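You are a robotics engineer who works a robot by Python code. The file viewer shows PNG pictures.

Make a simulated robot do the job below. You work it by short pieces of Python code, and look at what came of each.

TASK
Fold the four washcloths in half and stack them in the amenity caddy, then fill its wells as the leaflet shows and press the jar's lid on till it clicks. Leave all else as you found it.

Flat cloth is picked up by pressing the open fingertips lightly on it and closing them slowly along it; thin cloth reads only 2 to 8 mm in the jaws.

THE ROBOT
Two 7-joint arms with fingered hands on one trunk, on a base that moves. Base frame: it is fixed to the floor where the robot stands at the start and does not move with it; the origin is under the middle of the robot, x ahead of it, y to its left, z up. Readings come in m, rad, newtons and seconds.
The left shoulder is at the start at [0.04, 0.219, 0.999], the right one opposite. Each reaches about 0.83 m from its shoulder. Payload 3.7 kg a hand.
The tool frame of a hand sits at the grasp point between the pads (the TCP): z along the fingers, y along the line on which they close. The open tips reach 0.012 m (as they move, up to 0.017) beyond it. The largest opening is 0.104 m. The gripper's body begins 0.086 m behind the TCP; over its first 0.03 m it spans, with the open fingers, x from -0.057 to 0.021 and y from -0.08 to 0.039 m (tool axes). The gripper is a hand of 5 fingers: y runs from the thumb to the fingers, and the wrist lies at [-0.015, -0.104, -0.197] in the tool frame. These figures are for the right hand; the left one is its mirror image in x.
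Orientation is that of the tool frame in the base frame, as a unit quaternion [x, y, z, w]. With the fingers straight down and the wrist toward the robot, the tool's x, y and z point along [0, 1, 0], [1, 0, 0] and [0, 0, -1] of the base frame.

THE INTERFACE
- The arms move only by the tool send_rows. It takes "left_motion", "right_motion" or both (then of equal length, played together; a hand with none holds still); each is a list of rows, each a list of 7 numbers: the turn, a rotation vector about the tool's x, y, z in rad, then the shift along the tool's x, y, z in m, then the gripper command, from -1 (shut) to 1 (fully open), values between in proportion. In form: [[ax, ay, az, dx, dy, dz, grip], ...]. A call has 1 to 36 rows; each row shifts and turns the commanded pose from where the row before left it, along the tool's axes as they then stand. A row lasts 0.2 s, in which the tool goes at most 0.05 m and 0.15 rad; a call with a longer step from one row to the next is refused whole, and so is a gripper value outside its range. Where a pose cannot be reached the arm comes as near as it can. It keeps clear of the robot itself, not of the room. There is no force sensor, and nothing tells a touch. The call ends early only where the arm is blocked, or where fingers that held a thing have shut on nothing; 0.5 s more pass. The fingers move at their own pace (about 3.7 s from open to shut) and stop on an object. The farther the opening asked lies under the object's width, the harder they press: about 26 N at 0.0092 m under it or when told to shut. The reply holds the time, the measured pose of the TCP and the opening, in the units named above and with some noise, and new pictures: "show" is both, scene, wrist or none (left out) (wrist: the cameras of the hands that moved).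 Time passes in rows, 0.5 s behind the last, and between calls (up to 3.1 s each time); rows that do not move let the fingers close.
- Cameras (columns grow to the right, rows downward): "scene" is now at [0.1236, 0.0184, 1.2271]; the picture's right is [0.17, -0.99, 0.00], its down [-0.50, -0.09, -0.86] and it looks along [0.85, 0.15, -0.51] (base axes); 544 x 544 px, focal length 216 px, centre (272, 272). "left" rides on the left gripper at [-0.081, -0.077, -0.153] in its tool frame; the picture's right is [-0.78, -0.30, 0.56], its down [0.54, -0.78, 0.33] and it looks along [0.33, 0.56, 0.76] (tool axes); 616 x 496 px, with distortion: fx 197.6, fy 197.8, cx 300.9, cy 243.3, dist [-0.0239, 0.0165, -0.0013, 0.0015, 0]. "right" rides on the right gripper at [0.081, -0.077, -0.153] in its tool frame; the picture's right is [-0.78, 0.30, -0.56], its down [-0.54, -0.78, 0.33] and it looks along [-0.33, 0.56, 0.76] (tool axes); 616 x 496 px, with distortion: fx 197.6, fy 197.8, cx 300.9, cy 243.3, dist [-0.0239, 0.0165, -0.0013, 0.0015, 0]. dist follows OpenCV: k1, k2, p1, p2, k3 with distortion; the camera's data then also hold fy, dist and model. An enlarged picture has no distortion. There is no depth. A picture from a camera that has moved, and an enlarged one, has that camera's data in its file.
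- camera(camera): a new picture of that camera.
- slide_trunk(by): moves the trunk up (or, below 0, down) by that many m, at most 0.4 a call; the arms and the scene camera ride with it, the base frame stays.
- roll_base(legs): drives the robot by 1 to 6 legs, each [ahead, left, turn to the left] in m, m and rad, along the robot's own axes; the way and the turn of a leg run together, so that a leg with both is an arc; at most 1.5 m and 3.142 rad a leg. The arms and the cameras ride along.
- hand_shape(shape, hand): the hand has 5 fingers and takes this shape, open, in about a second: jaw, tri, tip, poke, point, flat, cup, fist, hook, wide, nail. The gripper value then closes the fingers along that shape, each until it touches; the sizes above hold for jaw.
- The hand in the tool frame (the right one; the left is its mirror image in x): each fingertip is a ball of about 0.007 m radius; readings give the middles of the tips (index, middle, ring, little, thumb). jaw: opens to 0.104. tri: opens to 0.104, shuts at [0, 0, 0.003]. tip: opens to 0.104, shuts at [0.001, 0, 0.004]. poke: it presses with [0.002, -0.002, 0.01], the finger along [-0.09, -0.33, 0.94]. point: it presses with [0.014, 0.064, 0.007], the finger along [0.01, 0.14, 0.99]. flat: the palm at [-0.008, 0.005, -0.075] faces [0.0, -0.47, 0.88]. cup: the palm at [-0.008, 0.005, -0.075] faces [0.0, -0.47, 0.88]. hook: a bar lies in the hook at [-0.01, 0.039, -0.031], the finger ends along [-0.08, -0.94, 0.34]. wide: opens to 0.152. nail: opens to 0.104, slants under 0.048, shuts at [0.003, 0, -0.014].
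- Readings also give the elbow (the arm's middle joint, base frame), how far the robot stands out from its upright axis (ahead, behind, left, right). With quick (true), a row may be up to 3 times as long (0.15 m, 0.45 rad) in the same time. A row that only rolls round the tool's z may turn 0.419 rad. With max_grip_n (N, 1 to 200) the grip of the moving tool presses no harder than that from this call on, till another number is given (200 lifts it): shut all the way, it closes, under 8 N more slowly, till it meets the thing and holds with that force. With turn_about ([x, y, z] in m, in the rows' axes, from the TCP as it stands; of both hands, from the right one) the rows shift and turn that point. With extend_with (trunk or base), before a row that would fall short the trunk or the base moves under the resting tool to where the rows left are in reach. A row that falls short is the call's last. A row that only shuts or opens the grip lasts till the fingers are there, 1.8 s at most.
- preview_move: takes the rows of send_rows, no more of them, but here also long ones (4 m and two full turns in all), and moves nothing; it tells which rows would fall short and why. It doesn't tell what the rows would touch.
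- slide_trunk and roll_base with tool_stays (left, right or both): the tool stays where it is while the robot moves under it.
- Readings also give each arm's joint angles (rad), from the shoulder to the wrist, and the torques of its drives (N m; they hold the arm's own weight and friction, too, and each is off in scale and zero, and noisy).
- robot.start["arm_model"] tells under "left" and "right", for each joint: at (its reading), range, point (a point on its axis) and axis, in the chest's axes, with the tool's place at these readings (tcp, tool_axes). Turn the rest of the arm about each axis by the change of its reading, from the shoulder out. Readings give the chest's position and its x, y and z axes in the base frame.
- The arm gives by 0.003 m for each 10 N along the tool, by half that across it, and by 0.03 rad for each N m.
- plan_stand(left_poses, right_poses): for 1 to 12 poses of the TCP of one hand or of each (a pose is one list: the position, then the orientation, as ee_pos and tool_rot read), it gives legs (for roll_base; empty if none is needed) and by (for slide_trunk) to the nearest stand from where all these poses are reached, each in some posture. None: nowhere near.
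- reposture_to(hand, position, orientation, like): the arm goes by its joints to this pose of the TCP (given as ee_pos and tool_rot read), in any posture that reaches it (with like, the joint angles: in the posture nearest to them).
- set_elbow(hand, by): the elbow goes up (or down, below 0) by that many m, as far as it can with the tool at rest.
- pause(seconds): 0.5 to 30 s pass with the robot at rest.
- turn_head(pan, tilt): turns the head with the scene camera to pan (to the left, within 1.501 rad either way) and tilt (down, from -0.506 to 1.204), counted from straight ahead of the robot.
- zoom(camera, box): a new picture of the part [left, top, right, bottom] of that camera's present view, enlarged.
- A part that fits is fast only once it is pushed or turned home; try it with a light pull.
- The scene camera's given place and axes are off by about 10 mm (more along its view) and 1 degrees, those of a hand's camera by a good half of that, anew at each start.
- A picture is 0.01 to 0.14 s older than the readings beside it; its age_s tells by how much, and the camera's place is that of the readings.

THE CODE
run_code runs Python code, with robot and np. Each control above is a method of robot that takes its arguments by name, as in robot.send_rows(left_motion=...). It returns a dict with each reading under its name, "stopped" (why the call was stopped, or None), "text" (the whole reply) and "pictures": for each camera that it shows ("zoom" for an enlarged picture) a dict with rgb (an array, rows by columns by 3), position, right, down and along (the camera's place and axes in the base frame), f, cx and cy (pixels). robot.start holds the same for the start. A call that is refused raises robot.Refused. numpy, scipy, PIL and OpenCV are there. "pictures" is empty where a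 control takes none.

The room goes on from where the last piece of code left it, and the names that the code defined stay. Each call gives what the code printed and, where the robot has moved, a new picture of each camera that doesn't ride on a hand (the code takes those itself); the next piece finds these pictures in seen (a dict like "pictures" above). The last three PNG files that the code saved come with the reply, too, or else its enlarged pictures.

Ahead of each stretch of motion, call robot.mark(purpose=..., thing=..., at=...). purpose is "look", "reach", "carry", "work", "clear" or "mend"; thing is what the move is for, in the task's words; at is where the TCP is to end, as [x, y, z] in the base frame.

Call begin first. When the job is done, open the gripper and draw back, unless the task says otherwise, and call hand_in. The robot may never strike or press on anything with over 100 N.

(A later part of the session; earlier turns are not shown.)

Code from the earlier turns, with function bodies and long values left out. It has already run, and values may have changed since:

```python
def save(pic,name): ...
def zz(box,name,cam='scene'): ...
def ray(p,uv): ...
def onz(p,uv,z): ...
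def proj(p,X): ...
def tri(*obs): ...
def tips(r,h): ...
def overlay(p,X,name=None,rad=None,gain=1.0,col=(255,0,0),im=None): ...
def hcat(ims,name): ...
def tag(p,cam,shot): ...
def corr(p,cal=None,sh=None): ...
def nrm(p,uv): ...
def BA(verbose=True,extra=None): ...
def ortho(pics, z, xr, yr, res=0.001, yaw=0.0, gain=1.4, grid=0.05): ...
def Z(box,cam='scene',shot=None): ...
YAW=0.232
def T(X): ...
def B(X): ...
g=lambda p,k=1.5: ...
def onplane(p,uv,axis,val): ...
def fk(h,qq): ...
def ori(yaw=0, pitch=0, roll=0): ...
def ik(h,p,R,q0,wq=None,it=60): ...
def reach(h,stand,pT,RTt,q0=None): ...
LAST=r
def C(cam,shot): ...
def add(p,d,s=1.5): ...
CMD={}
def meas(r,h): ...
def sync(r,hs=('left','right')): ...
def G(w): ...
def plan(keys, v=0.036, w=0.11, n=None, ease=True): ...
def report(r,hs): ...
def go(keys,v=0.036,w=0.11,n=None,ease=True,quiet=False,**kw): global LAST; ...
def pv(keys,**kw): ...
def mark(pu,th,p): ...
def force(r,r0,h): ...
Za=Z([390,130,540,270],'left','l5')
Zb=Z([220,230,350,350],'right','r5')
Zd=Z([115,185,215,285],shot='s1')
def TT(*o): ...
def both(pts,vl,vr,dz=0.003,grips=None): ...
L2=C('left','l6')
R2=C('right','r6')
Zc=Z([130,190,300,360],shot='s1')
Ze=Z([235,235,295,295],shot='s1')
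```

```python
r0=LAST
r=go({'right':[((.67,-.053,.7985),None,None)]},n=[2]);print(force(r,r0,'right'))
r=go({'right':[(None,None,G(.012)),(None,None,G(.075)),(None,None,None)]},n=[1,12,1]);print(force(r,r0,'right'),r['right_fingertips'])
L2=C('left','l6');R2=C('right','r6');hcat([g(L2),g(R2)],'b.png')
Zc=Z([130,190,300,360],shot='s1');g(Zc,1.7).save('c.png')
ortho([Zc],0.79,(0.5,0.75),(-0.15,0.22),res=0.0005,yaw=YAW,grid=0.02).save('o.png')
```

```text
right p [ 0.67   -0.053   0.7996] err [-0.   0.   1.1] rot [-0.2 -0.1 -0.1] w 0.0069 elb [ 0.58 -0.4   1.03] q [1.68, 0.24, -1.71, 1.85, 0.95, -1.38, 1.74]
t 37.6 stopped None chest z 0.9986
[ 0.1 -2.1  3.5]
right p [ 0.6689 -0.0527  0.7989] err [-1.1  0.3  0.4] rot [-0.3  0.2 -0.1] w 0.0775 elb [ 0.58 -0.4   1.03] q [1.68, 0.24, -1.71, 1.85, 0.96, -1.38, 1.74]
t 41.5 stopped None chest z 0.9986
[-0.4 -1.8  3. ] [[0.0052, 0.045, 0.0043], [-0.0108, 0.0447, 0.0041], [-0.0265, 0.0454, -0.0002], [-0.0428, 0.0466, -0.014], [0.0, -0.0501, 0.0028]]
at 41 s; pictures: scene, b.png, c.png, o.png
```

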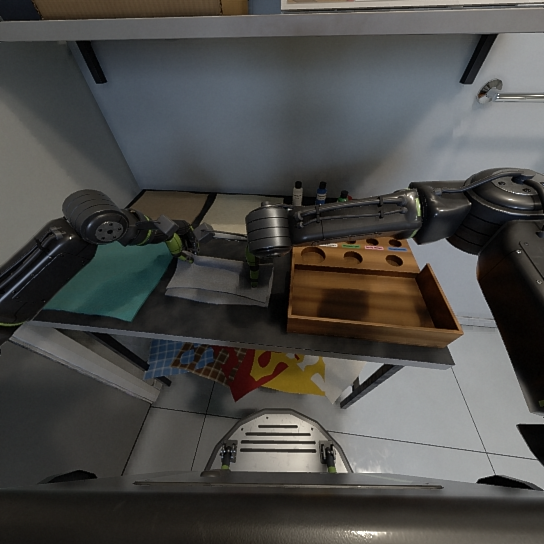

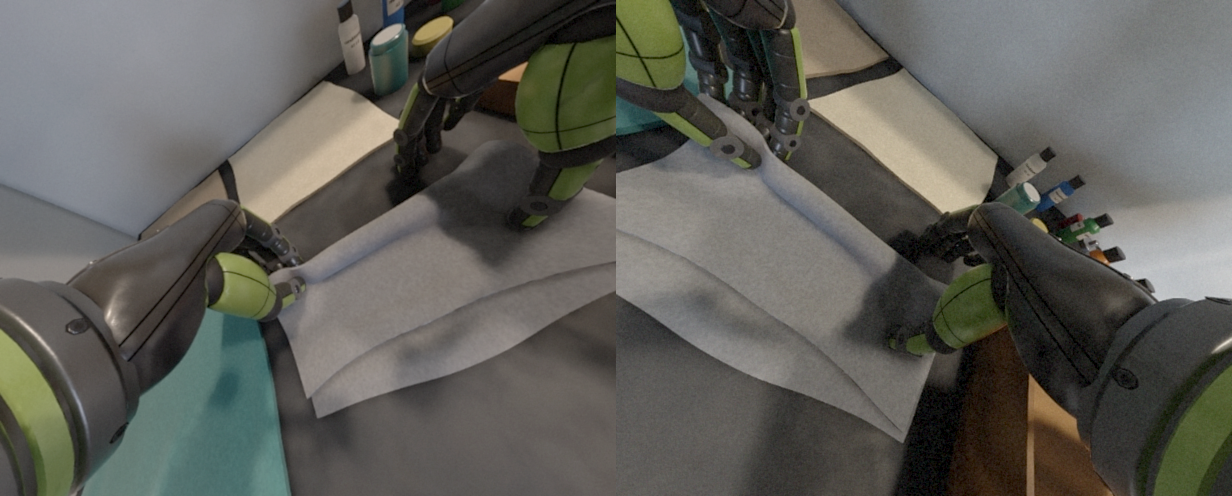

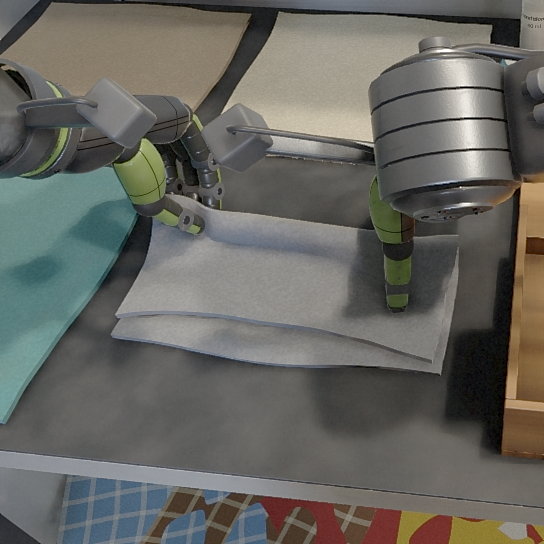

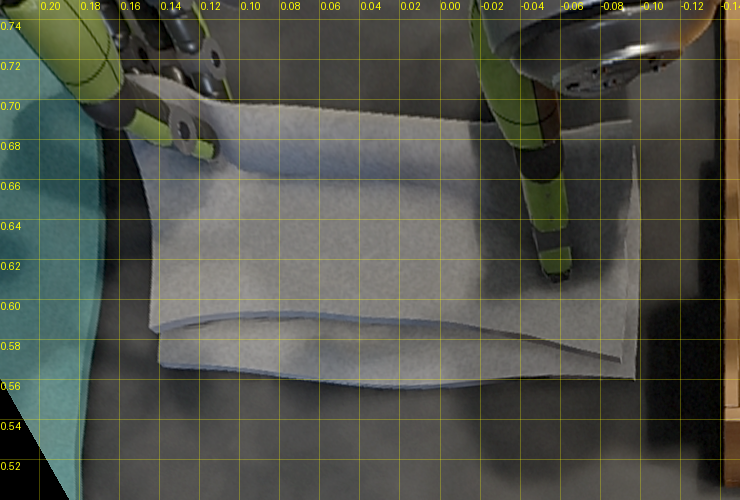

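```python
r0=LAST
Ob=ori(7,-5,7)
r=go({'right':[((.662,-.053,.7985),None,None),((.664,-.053,.816),None,G(.068)),((.667,-.053,.818),Ob,G(.036)),(None,None,None),((.667,-.053,.7965),None,None)]},n=[2,2,5,2,3],max_grip_n=9)
print(force(r,r0,'right'))
Za=Z([370,90,570,260],'left','l4');a=g(Za,1.9)
Zc=Z([130,190,300,360],shot='s1');hcat([a,g(Zc,1.7)],'a.png')
```

```text
right p [ 0.6671 -0.053   0.7976] err [0.1 0.  1.1] rot [ 0.  -0.4 -0.1] w 0.0353 elb [ 0.58 -0.4   1.03] q [1.67, 0.24, -1.67, 1.78, 1.07, -1.36, 1.66]
t 44.6 stopped None chest z 0.9994
[1.4 2.1 0.1]
at 45 s; pictures: scene, a.png
```

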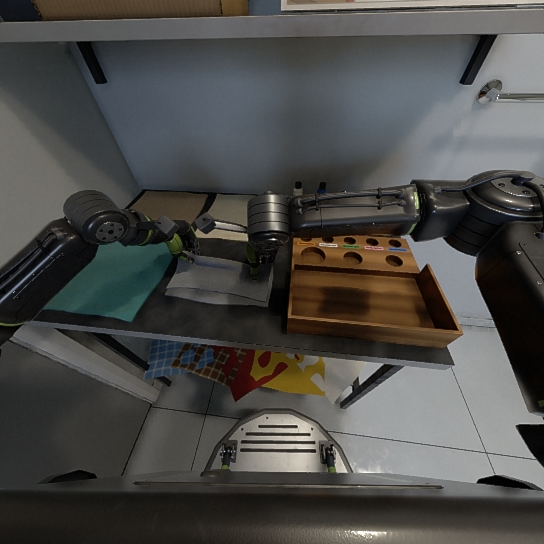

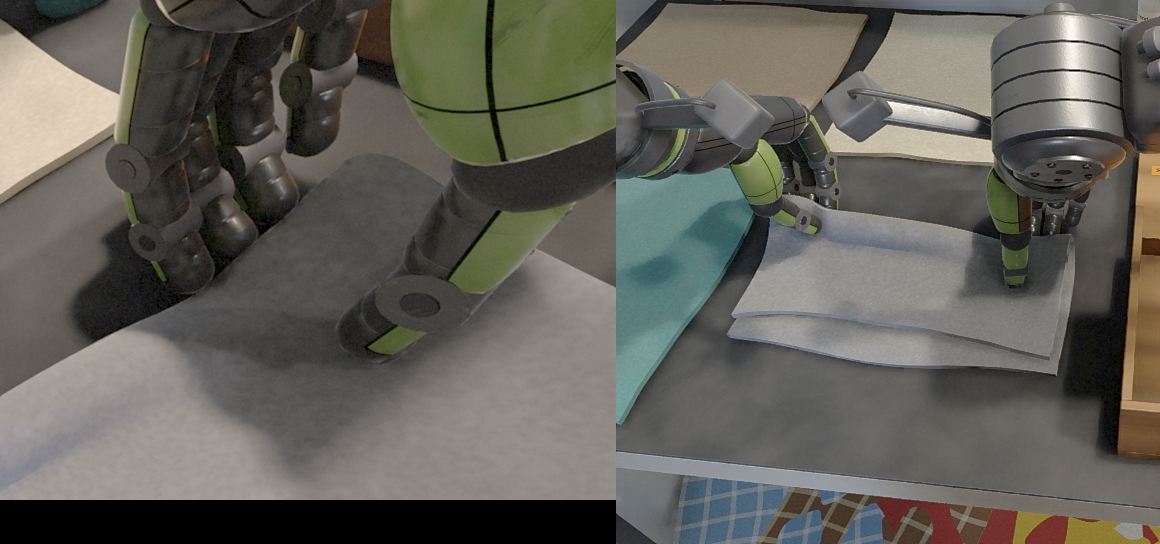

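```python
r=go({'right':[((.658,-.053,.7958),None,G(.012)),(None,None,-1),(None,None,-1)]},n=[6,1,2],max_grip_n=9)
print(force(r,r0,'right'),r['right_fingertips'])
Za=Z([370,90,570,260],'left','l4');a=g(Za,1.9)
Zc=Z([130,190,300,360],shot='s1');hcat([a,g(Zc,1.7)],'a.png')
```

```text
right p [ 0.6579 -0.053   0.7963] err [-0.1  0.   0.5] rot [-0.  -0.3 -0.1] w 0.0165 elb [ 0.58 -0.4   1.03] q [1.66, 0.24, -1.67, 1.82, 1.06, -1.38, 1.68]
t 47.3 stopped None chest z 0.9994
[1.2 1.6 0.1] [[0.0066, 0.0152, 0.0032], [-0.0112, 0.0154, 0.003], [-0.0269, 0.0118, 0.0], [-0.0434, 0.0138, -0.0116], [0.0017, -0.0082, 0.001]]
at 47 s; pictures: scene, a.png
```

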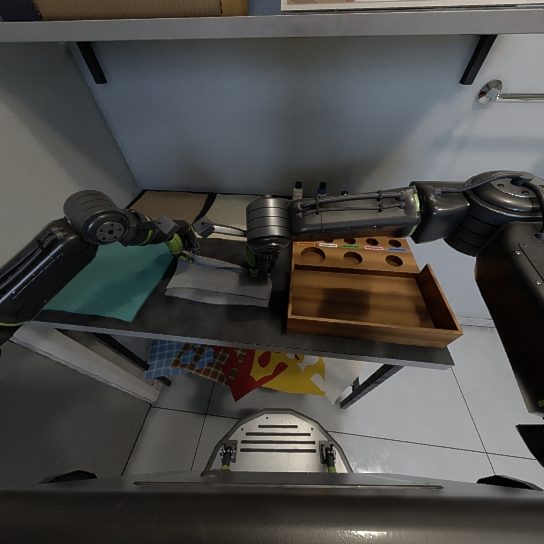

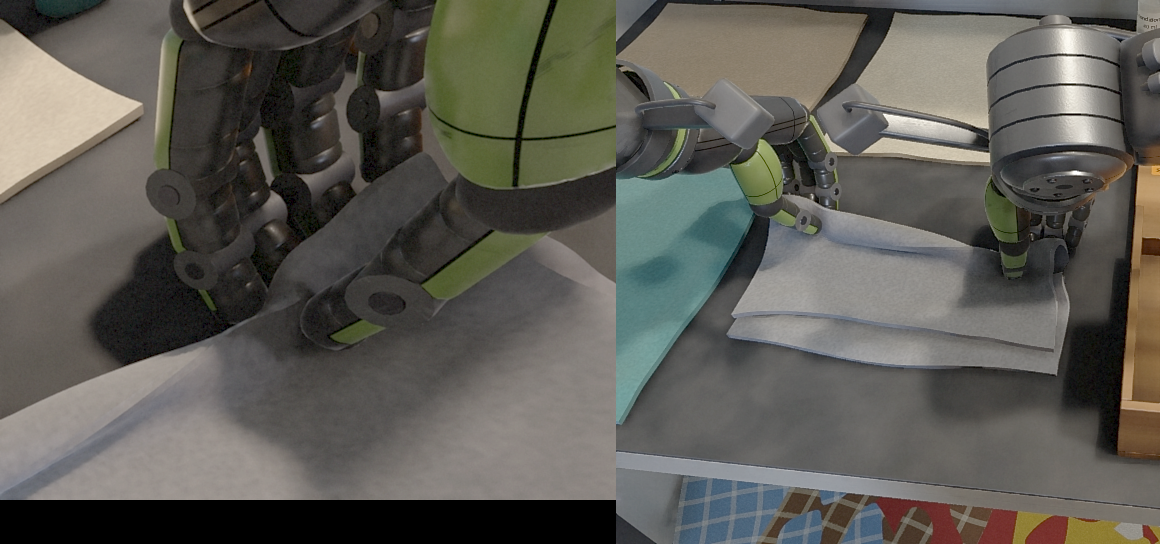

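```python
VC=-0.2915;HS=0.078
OL0,OR0=ori(-7,0,-7),ori(7,0,7)
keys={'left':[((.645,.107,.86),None,None),((.61,.095,.96),OL0,None),((.57,-.05,.99),None,None),((.556,VC+HS,.985),None,None)],
      'right':[((.64,-.053,.858),None,None),((.61,-.063,.962),OR0,None),((.57,-.207,.992),None,None),((.556,VC-HS,.987),None,None)]}
pv(keys,v=[.014,.025,.03,.03])
mark('carry','grey washcloth',(.556,VC,.985))
r=go(keys,v=[.014,.025,.03,.03])
L2=C('left','l7');R2=C('right','r7');hcat([g(L2),g(R2)],'b.png')
Zc=Z([270,180,510,400],shot='s1');g(Zc,1.7).save('c.png')
```

```text
22 rows: every row is in reach
left fingertips at the last pose, as now bent (base frame): [[0.602, -0.085, 0.983], [0.598, -0.068, 0.981], [0.595, -0.053, 0.982], [0.594, -0.035, 0.992], [0.584, -0.082, 0.984]]
right fingertips at the last pose, as now bent (base frame): [[0.637, -0.221, 0.983], [0.644, -0.236, 0.982], [0.645, -0.253, 0.982], [0.653, -0.268, 0.993], [0.617, -0.233, 0.985]]
left p [ 0.5552 -0.2138  0.985 ] err [-0.8 -0.3  0. ] rot [-0.1 -0.  -0.2] w 0.0106 elb [0.5  0.13 1.14] q [2.0, 0.17, -1.31, 1.98, 1.44, -1.62, 1.66]
right p [ 0.5546 -0.3716  0.9862] err [-1.4 -2.1 -0.8] rot [ 0. -0.  0.] w 0.0152 elb [ 0.38 -0.67  1.04] q [1.95, 1.34, -1.13, 2.38, 1.71, -1.64, 1.1]
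t 52.8 stopped None chest z 0.9996
at 53 s; pictures: scene, b.png, c.png
```

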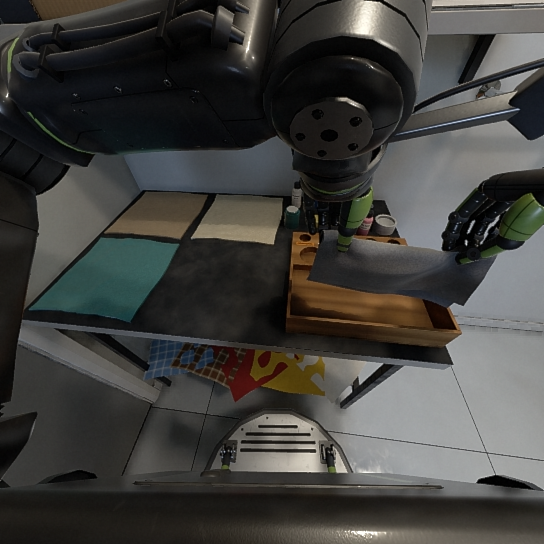

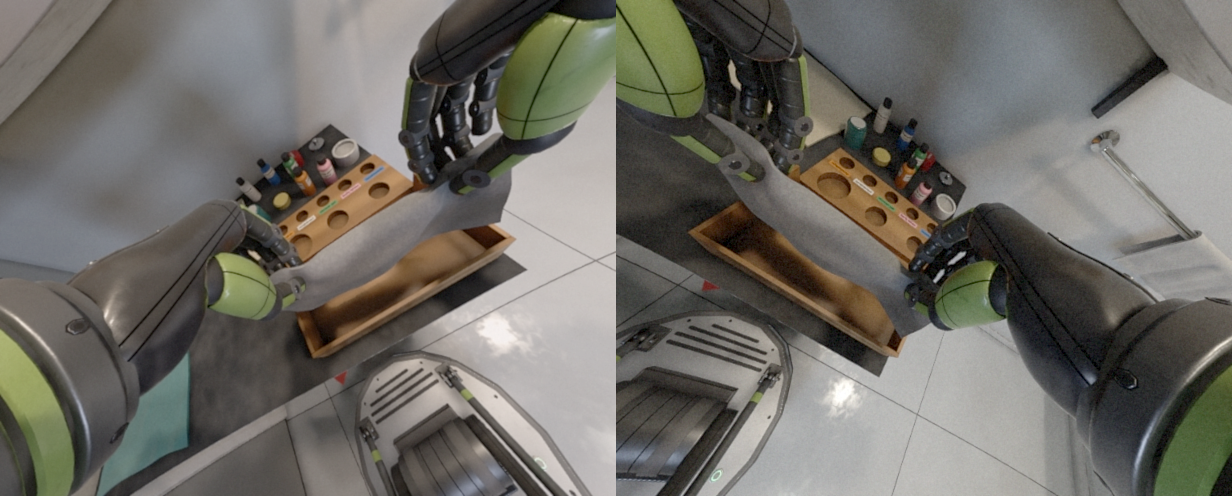

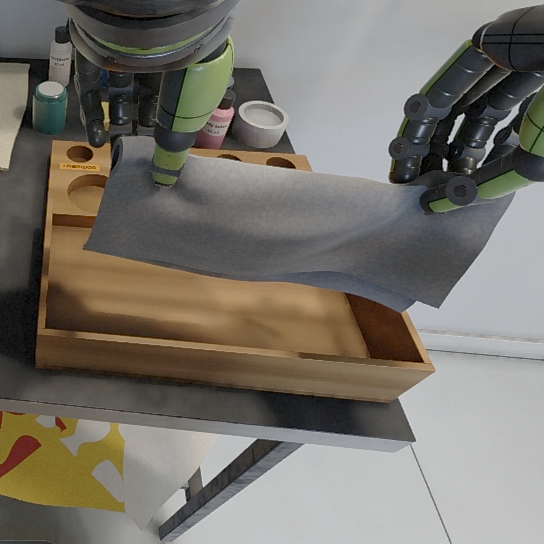

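```python
print(TT((Zc,(437,308)),(L2,(501,222)),(R2,(286,337))))
print([onplane(Zc,(83,248),1,v) for v in (-.17,-.175,-.18)])
P7L=Z([230,110,410,255],'left','l7');P7R=Z([195,90,375,235],'right','r7');hcat([g(P7L),g(P7R)],'a.png')
L7,R7=L2,R2
```

```text
(array([ 0.5226, -0.4109,  0.9052]), [0.0005, 0.0016, 0.0012])
[array([ 0.5366, -0.17  ,  0.9241]), array([ 0.5772, -0.175 ,  0.8745]), array([ 0.6177, -0.18  ,  0.825 ])]
at 53 s; pictures: a.png
```

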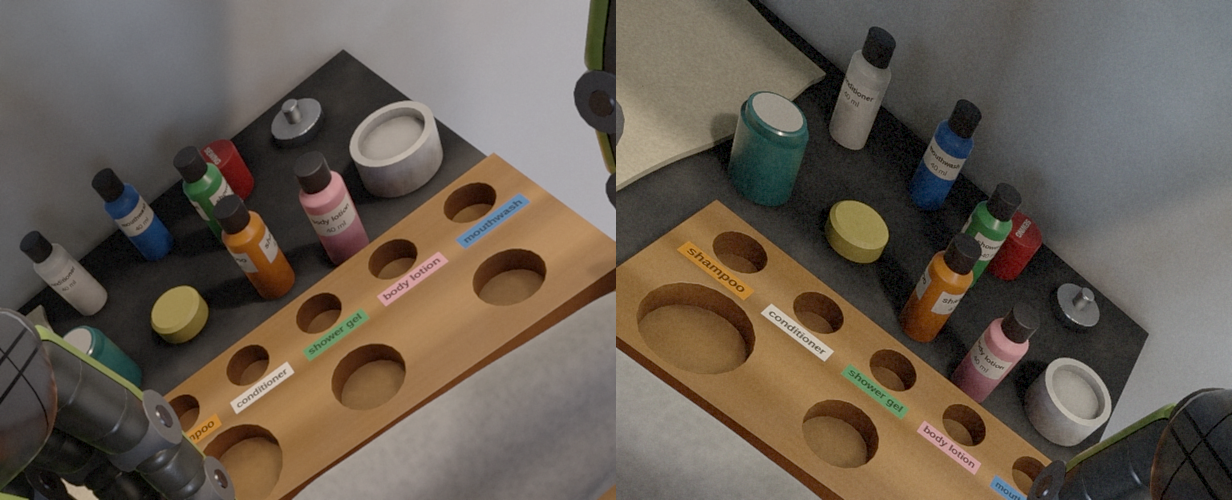

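```python
mark('carry','grey washcloth',(.644,VC,.812))
r=go(both([(.567,.935),(.553,.903),(.567,.872),(.604,.838),(.644,.813)],VC+HS,VC-HS,0.002),v=[.022,.014,.014,.014,.014])
L2=C('left','l8');R2=C('right','r8');hcat([g(L2),g(R2)],'b.png')
Zc=Z([270,190,480,370],shot='s1');g(Zc,1.7).save('c.png')
```

```text
left p [ 0.556  -0.2135  0.9134] err [-88.    0.  100.4] rot [-0.1 -0.2 -0.2] w 0.0106 elb [0.52 0.13 1.1 ] q [1.88, 0.17, -1.43, 2.1, 1.27, -1.57, 1.76]
right p [ 0.5591 -0.3697  0.9184] err [-84.9  -0.2 103.4] rot [-0.  -0.  -0.1] w 0.0152 elb [ 0.36 -0.68  1.02] q [1.78, 1.44, -1.21, 2.51, 1.52, -1.48, 1.12]
t 55.1 stopped None chest z 0.9996
at 56 s; pictures: scene, b.png, c.png
```

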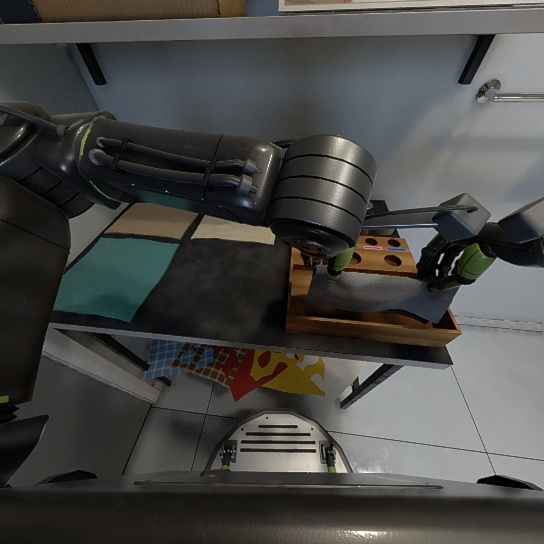

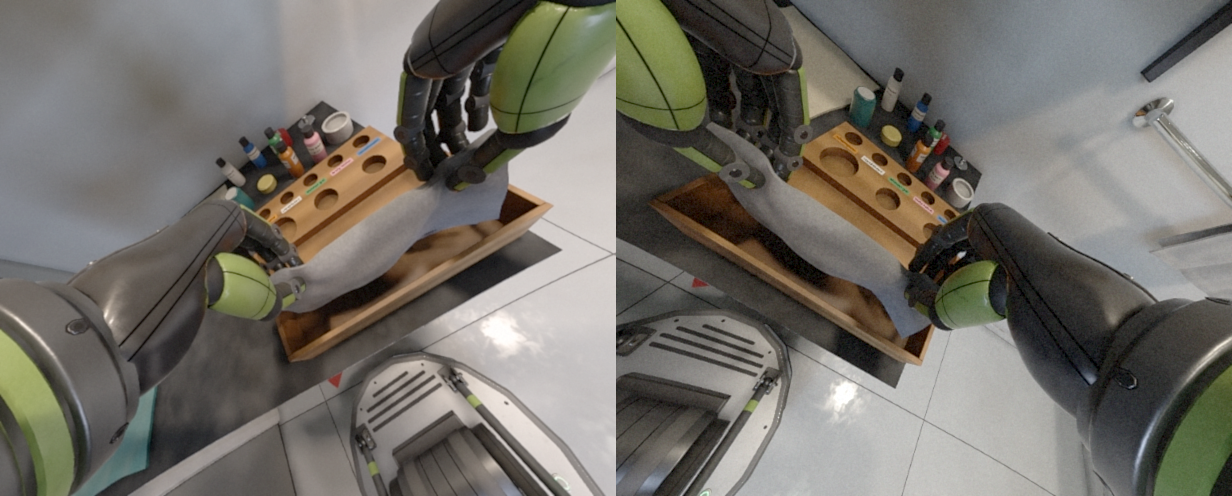

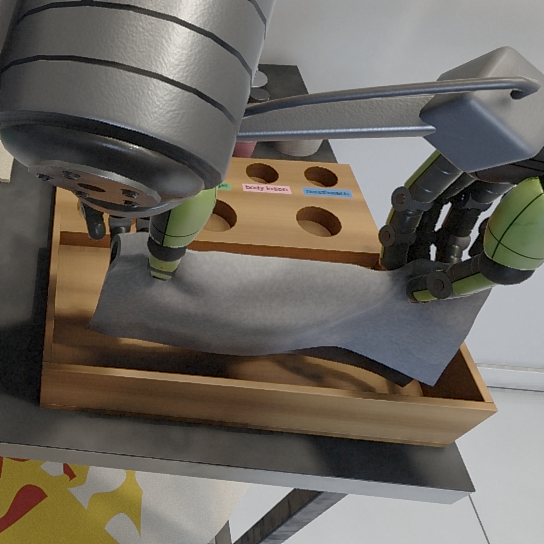

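```python
print(LAST['text'][-700:])
sync(LAST)
def go(keys,v=0.036,w=0.11,n=None,ease=True,quiet=False,**kw):
    global LAST
    rows,poses=plan(keys,v,w,n,ease);N=len(next(iter(rows.values())))
    for i in range(0,N,36):
        r=robot.send_rows(**{k:x[i:i+36] for k,x in rows.items()},**kw);LAST=r
        for h in keys: CMD[h]=list(poses[h][min(i+36,N)])
        far=max(np.linalg.norm(meas(r,h)[0]-CMD[h][0]) for h in keys)
        if r['stopped'] or 'short' in r['text'] or far>0.02:
            report(r,keys);print(r['text'][-600:]);raise RuntimeError('stopped: '+str(r['stopped']))
    if not quiet: report(r,keys)
    return r
def both(pts,vl,vr,dz=0.002,yw=7,rl=7):
    f=lambda a,i:a[i] if len(a)>i else None
    return {'left':[((a[0],vl,a[1]),None if f(a,2) is None else ori(-yw,a[2],-rl),f(a,3)) for a in pts],'right':[((a[0],vr,a[1]+dz),None if f(a,2) is None else ori(yw,a[2],rl),f(a,3)) for a in pts]}
keys=both([(.557,.90,-5),(.569,.872,-7),(.604,.838,-4),(.644,.813,0)],VC+HS,VC-HS)
pv(keys,v=.014)
```

```text
13, 2.513, 1.524, -1.475, 1.119]
right_joint torques: [5.57, -1.47, 4.08, -2.24, -0.54, 0.34, -0.06]
right_elbow: [0.5021, -0.5771, 1.0189]
right hand out of reach, approached as far as the arm can: row 5 (row 5: joint 4 at its end (1 is at the shoulder); short by 0.005 m and 0.0 rad)
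left joints allow a turn about the tool's z of: [4.189, -1.745]
right joints allow a turn about the tool's z of: [0.0, -4.014]
trunk travel left (down, up): [-0.236, 0.235]
robot x, y, heading: [0.2336, -0.1062, 0.328]
stands out: [0.41, 0.42, 0.32, 0.6]
chest position: [0.2377, -0.108, 0.9996]
chest axes: [[0.9454, 0.3258, -0.0006], [-0.3258, 0.9454, 0.0017], [0.0011, -0.0014, 1.0]]
head pan, tilt: [0.0, 0.85]
13 rows: every row is in reach
left fingertips at the last pose, as now bent (base frame): [[0.689, -0.064, 0.81], [0.685, -0.048, 0.808], [0.681, -0.032, 0.809], [0.68, -0.014, 0.819], [0.67, -0.061, 0.812]]
right fingertips at the last pose, as now bent (base frame): [[0.722, -0.2, 0.813], [0.729, -0.216, 0.811], [0.73, -0.233, 0.811], [0.737, -0.248, 0.822], [0.701, -0.214, 0.814]]
at 56 s; pictures: scene
```

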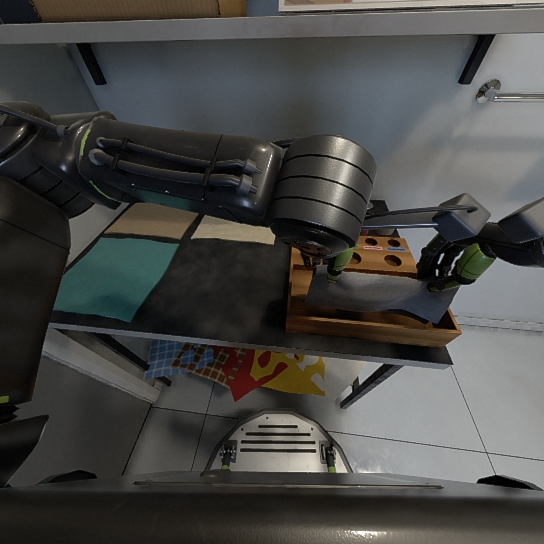

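```python
r=go(keys,v=.014)
L2=C('left','l8');R2=C('right','r8');hcat([g(L2),g(R2)],'b.png')
Zc=Z([270,190,480,370],shot='s1');g(Zc,1.7).save('c.png')
```

```text
left p [ 0.644  -0.2132  0.8126] err [ 0.   0.3 -0.4] rot [ 0.3 -0.   0.5] w 0.0106 elb [0.53 0.13 1.03] q [1.66, 0.18, -1.65, 1.88, 0.99, -1.36, 1.63]
right p [ 0.6432 -0.3695  0.8151] err [-0.8  0.   0.1] rot [0.  0.1 0.2] w 0.0152 elb [ 0.39 -0.67  1.  ] q [1.48, 1.35, -1.44, 2.32, 1.09, -1.17, 1.08]
t 59.2 stopped None chest z 1.0028
at 59 s; pictures: scene, b.png, c.png
```

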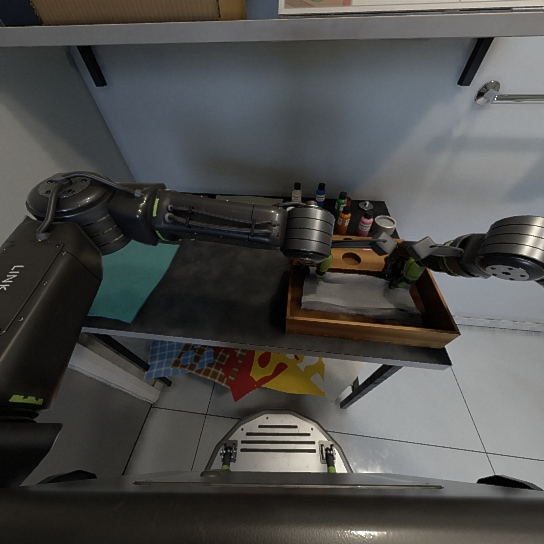

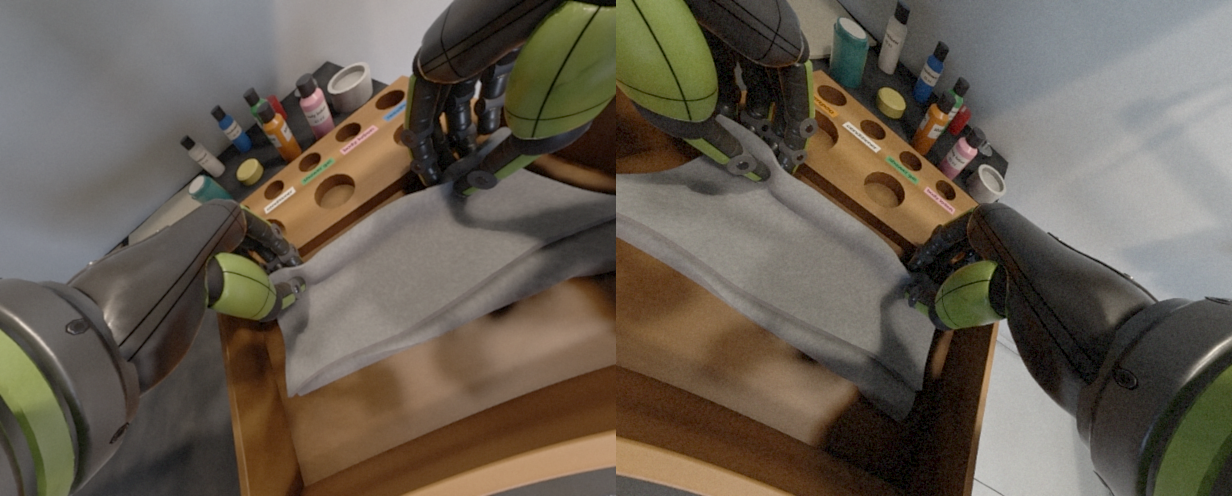

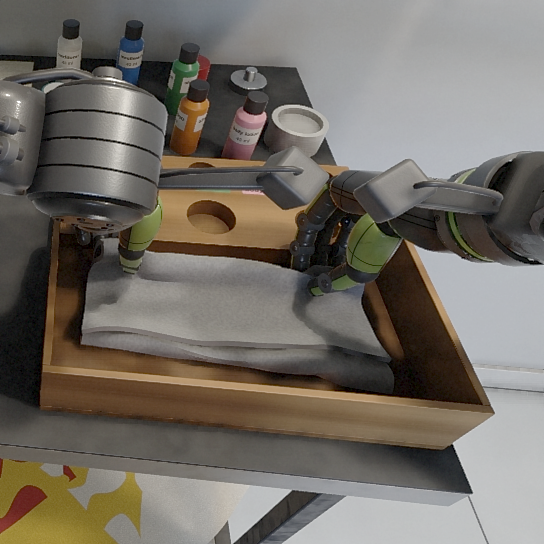

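```python
Za=Z([260,150,616,430],'left','l8');Zb=Z([0,150,356,436],'right','r8');hcat([g(Za,1.8),g(Zb,1.8)],'a.png')
Zd=Z([290,255,440,345],shot='s1');g(Zd,1.8).save('c.png')
hcat([ortho([L2],0.795,(0.5,0.70),(-0.45,-0.13),res=0.0005,yaw=YAW,grid=0.02),ortho([R2],0.795,(0.5,0.70),(-0.45,-0.13),res=0.0005,yaw=YAW,grid=0.02)],'o.png')
```

```text
at 59 s; pictures: a.png, c.png, o.png
```

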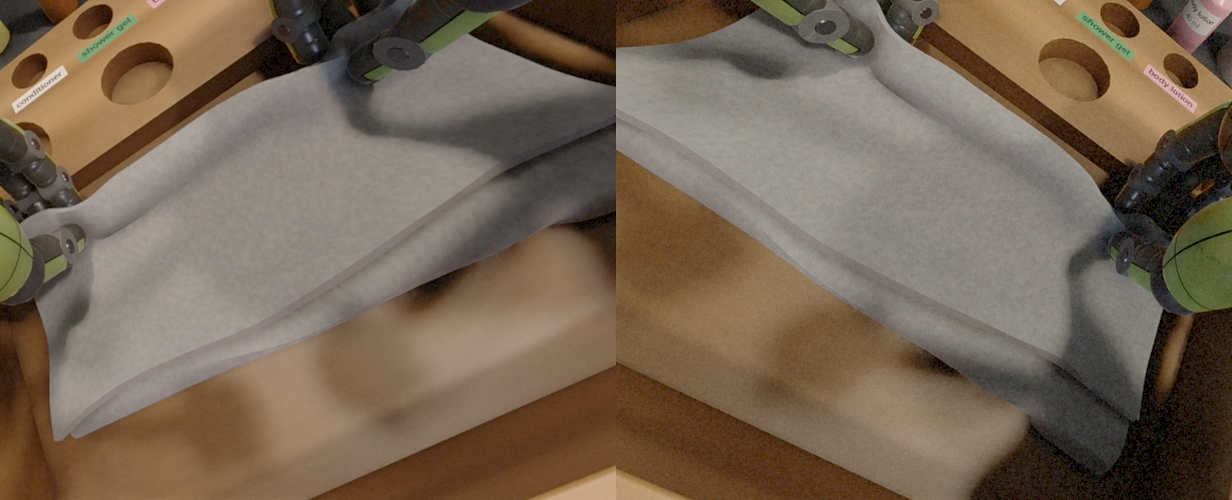

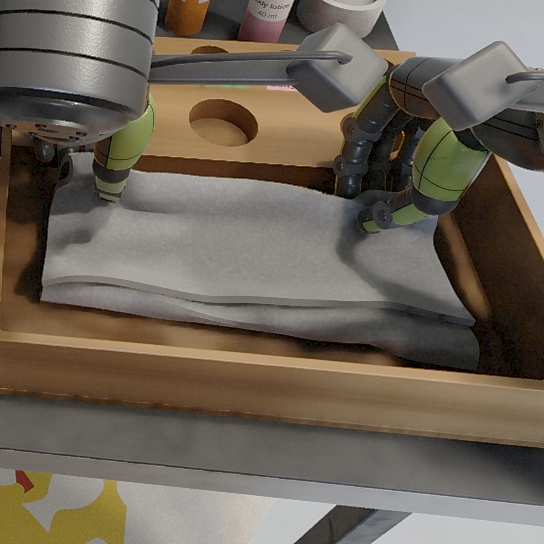

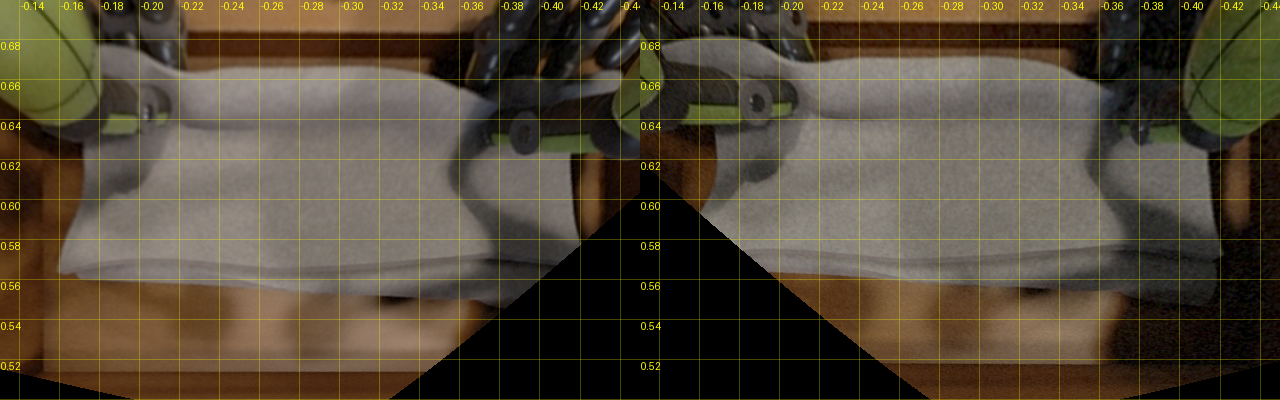

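```python
mark('mend','grey washcloth',(.64,VC,.812))
keys=both([(.60,.865,-6),(.548,.918,-10)],VC+HS,VC-HS)
pv(keys,v=.022)
r=go(keys,v=.022)
Zd=Z([270,190,480,370],shot='s1');L2=C('left','l8');R2=C('right','r8');hcat([g(L2),g(R2)],'b.png');g(Zd,1.8).save('c.png')
```

```text
8 rows: every row is in reach
left fingertips at the last pose, as now bent (base frame): [[0.595, -0.087, 0.913], [0.591, -0.07, 0.912], [0.587, -0.054, 0.913], [0.588, -0.037, 0.923], [0.577, -0.083, 0.918]]
right fingertips at the last pose, as now bent (base frame): [[0.628, -0.223, 0.916], [0.634, -0.239, 0.914], [0.636, -0.255, 0.915], [0.645, -0.269, 0.925], [0.609, -0.236, 0.92]]
left p [ 0.5482 -0.2139  0.9178] err [ 0.2 -0.4 -0.2] rot [0.2 0.1 0.3] w 0.0106 elb [0.52 0.12 1.1 ] q [1.87, 0.16, -1.4, 1.98, 1.45, -1.58, 1.67]
right p [ 0.5471 -0.3697  0.9208] err [-0.9 -0.2  0.8] rot [-0.1 -0.2 -0. ] w 0.0139 elb [ 0.38 -0.67  1.03] q [1.81, 1.36, -1.23, 2.42, 1.67, -1.59, 1.11]
t 61.3 stopped None chest z 0.9999
at 63 s; pictures: scene, b.png, c.png
```

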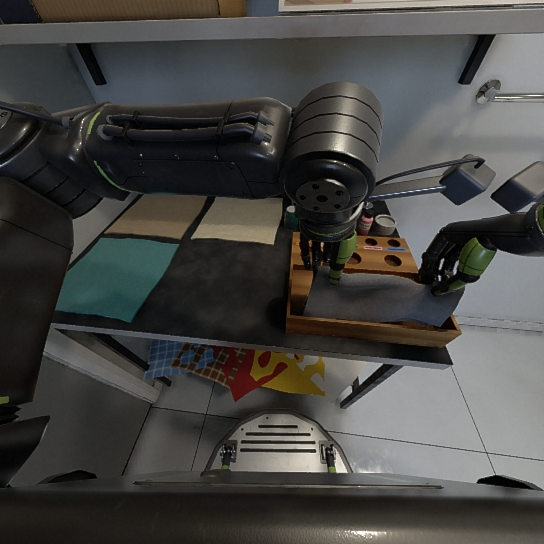

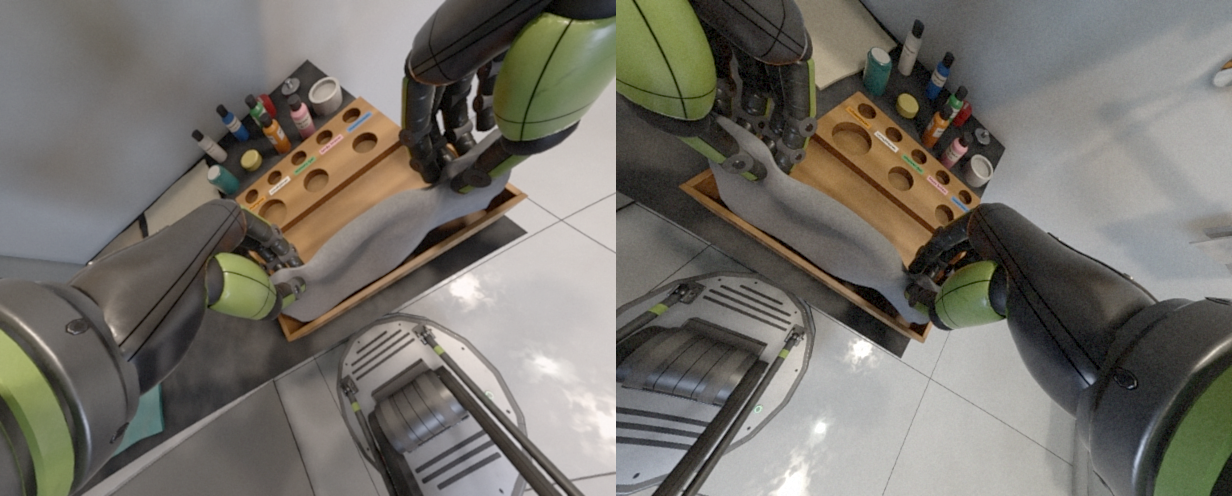

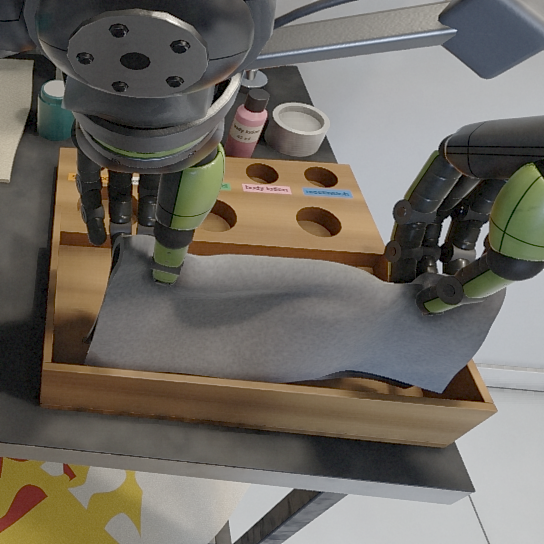

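```python
keys=both([(.568,.902,-10),(.597,.872,-9),(.623,.84,-5),(.64,.812,0)],VC+HS,VC-HS)
r=go(keys,v=.013)
Zd=Z([290,255,440,345],shot='s1');L2=C('left','l8');R2=C('right','r8');hcat([g(L2),g(R2)],'b.png');g(Zd,1.8).save('c.png')
hcat([ortho([L2],0.795,(0.5,0.70),(-0.45,-0.13),res=0.0005,yaw=YAW,grid=0.02),ortho([R2],0.795,(0.5,0.70),(-0.45,-0.13),res=0.0005,yaw=YAW,grid=0.02)],'o.png')
```

```text
left p [ 0.6408 -0.2127  0.8112] err [ 0.8  0.8 -0.8] rot [0.1 0.1 0. ] w 0.0106 elb [0.53 0.13 1.03] q [1.68, 0.18, -1.65, 1.9, 1.0, -1.35, 1.63]
right p [ 0.6393 -0.369   0.8147] err [-0.7  0.5  0.7] rot [-0.1  0.3  0.4] w 0.0139 elb [ 0.38 -0.67  1.  ] q [1.53, 1.35, -1.48, 2.34, 1.11, -1.17, 1.08]
t 66.0 stopped None chest z 0.9987
at 66 s; pictures: scene, b.png, c.png, o.png
```

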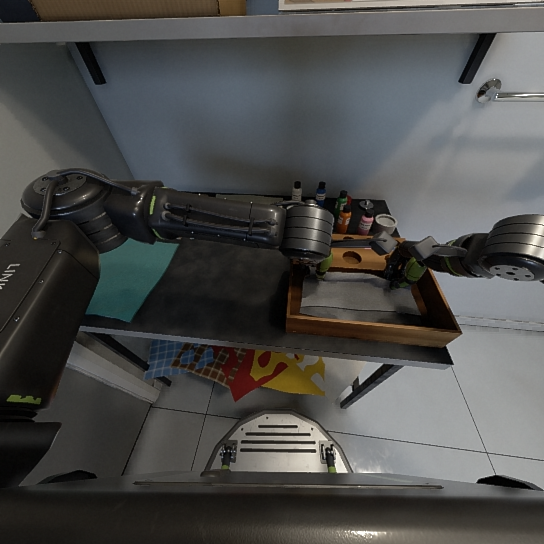

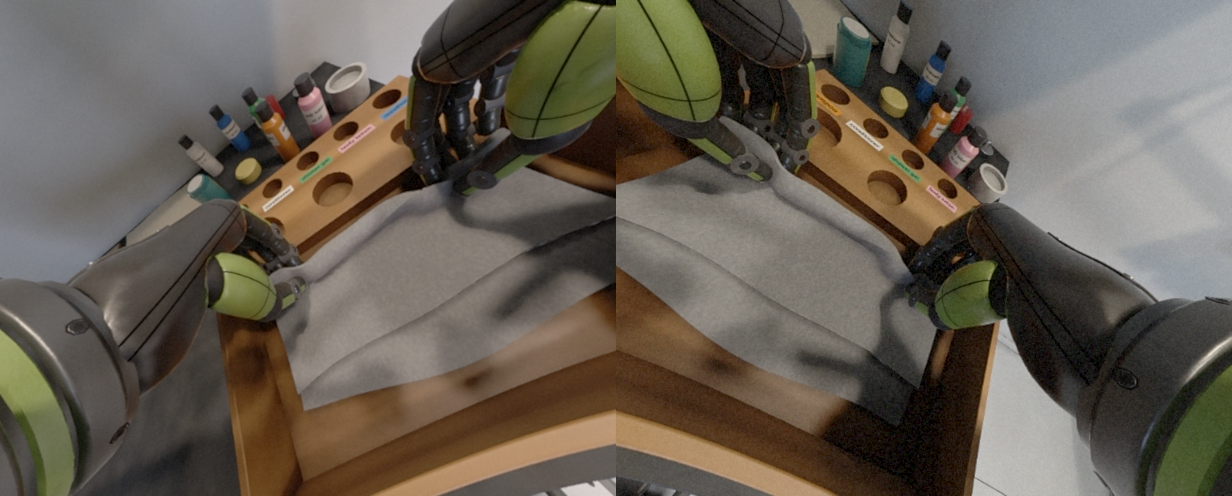

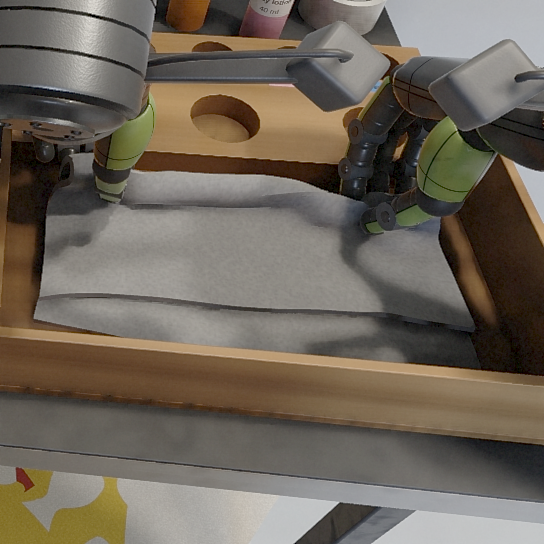

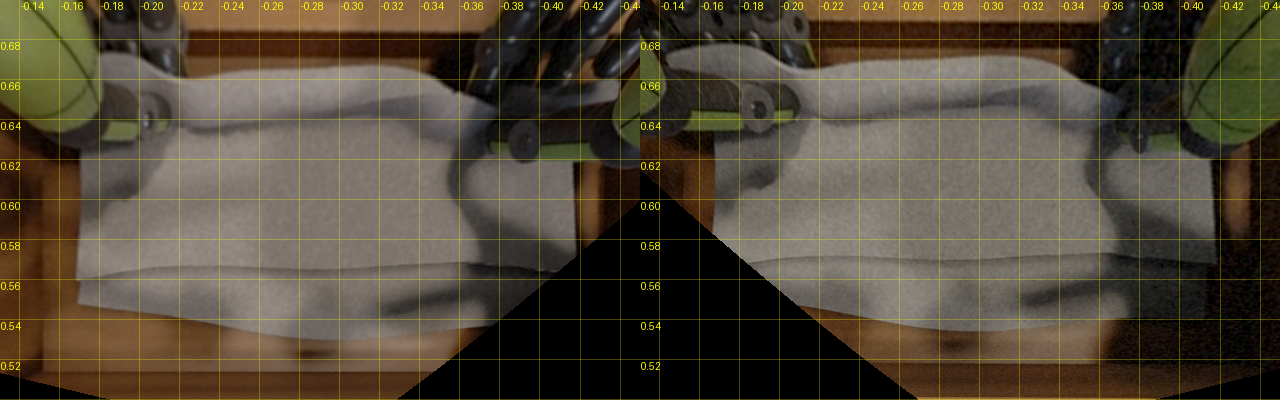

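```python
mark('work','fold the grey washcloth',(.628,VC,.803))
r0=LAST
r=go({'left':[((.64,VC+HS,.802),ori(-7,2,-7),None)],'right':[((.64,VC-HS,.8045),ori(7,2,7),None)]},n=[2])
print(force(r,r0,'left'),force(r,r0,'right'))
```

```text
left p [ 0.6404 -0.2133  0.8037] err [0.4 0.2 1.7] rot [-0.2  0.1  0.1] w 0.0109 elb [0.53 0.13 1.03] q [1.66, 0.18, -1.67, 1.92, 0.94, -1.35, 1.67]
right p [ 0.6396 -0.3687  0.8065] err [-0.4  0.8  2. ] rot [-0.   0.1  0.3] w 0.0139 elb [ 0.38 -0.67  1.  ] q [1.5, 1.37, -1.5, 2.36, 1.03, -1.13, 1.12]
t 66.9 stopped None chest z 0.9988
[1.  1.1 3. ] [4.1 3.1 0.5]
at 67 s; pictures: scene
```

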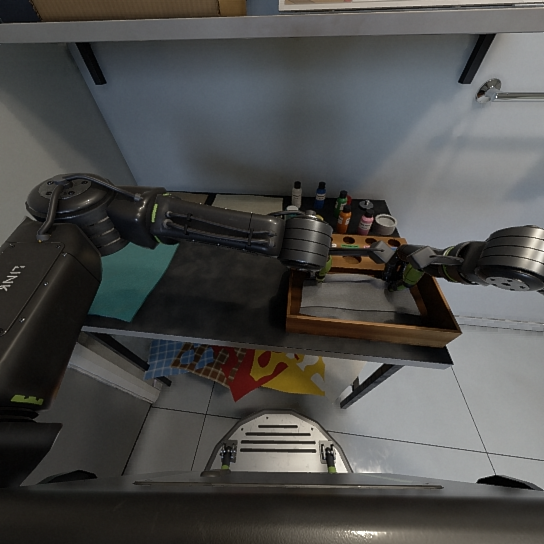

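```python
r=go({'left':[(None,None,G(.016)),((.634,VC+HS,.802),None,G(.042)),(None,None,None)],'right':[(None,None,G(.018)),((.627,VC-HS,.8035),None,G(.05)),(None,None,None)]},n=[2,6,1])
print(force(r,r0,'left'),force(r,r0,'right'))
Zd=Z([290,255,440,345],shot='s1');L2=C('left','l8');R2=C('right','r8');hcat([g(L2),g(R2)],'b.png');g(Zd,1.8).save('c.png')
hcat([ortho([L2],0.795,(0.5,0.70),(-0.45,-0.13),res=0.0005,yaw=YAW,grid=0.02),ortho([R2],0.795,(0.5,0.70),(-0.45,-0.13),res=0.0005,yaw=YAW,grid=0.02)],'o.png')
```

```text
left p [ 0.6299 -0.2143  0.8058] err [-4.1 -0.8  3.8] rot [ 0.2 -0.4  0. ] w 0.0462 elb [0.53 0.13 1.03] q [1.66, 0.17, -1.67, 1.95, 0.93, -1.37, 1.7]
right p [ 0.6234 -0.3686  0.807 ] err [-3.6  0.9  3.5] rot [-0.   0.1  0.3] w 0.0561 elb [ 0.37 -0.67  0.99] q [1.49, 1.4, -1.49, 2.4, 1.02, -1.13, 1.13]
t 69.6 stopped None chest z 0.9989
[-7.3  1.1  8.1] [1.2 3.5 2.7]
at 70 s; pictures: scene, b.png, c.png, o.png
```

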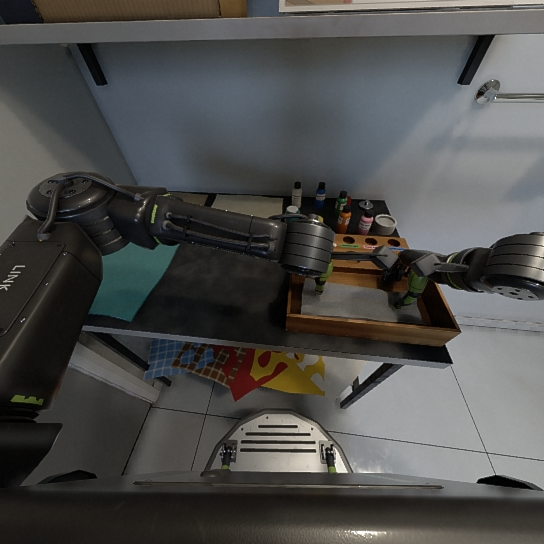

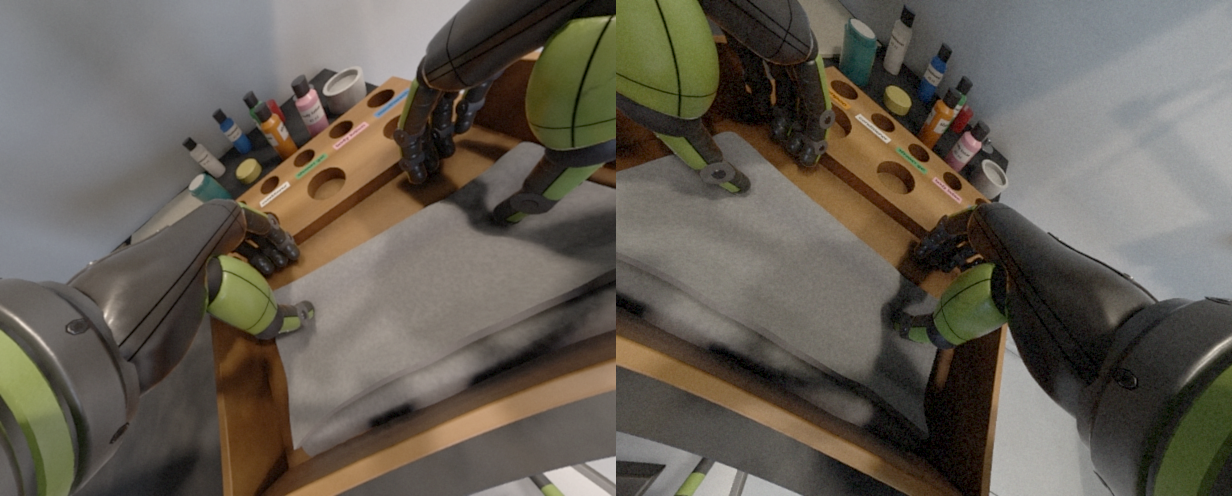

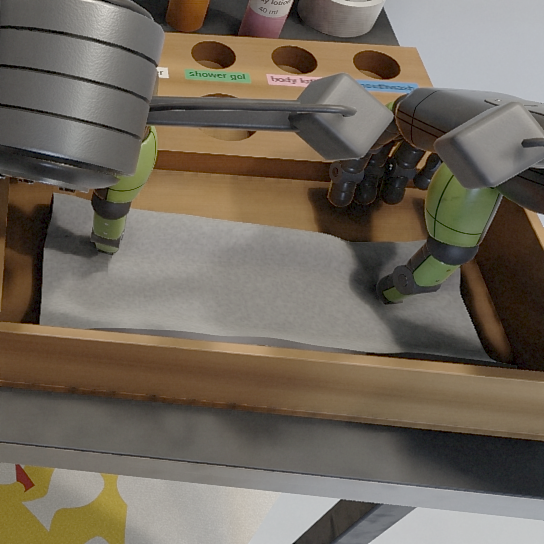

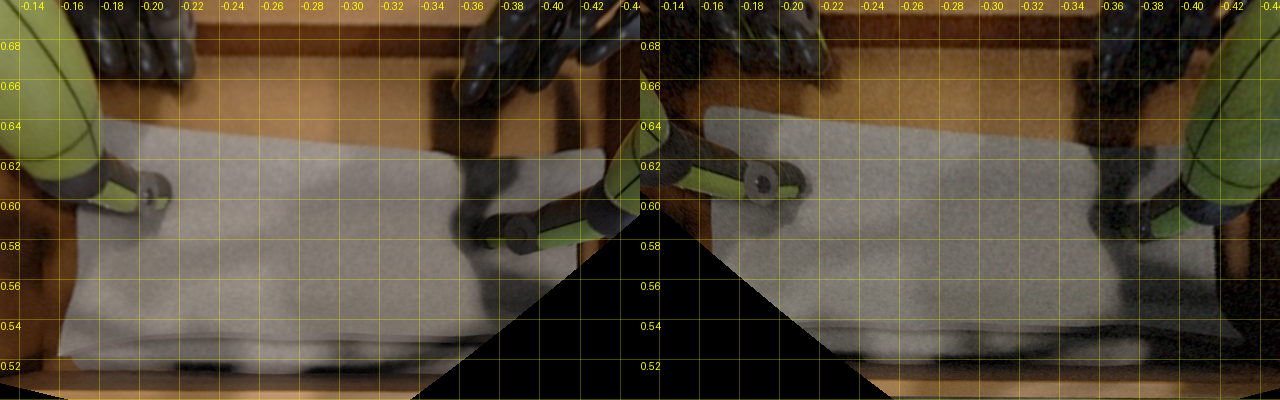

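```python
Za=Z([260,220,616,496],'left','l8');Zb=Z([0,220,356,496],'right','r8');hcat([g(Za,2),g(Zb,2)],'a.png')
Zc=Z([430,110,616,260],'left','l8');Zb2=Z([200,330,360,470],'right','r8');hcat([g(Zc,2),g(Zb2,2.2)],'b.png')
```

```text
at 70 s; pictures: a.png, b.png
```

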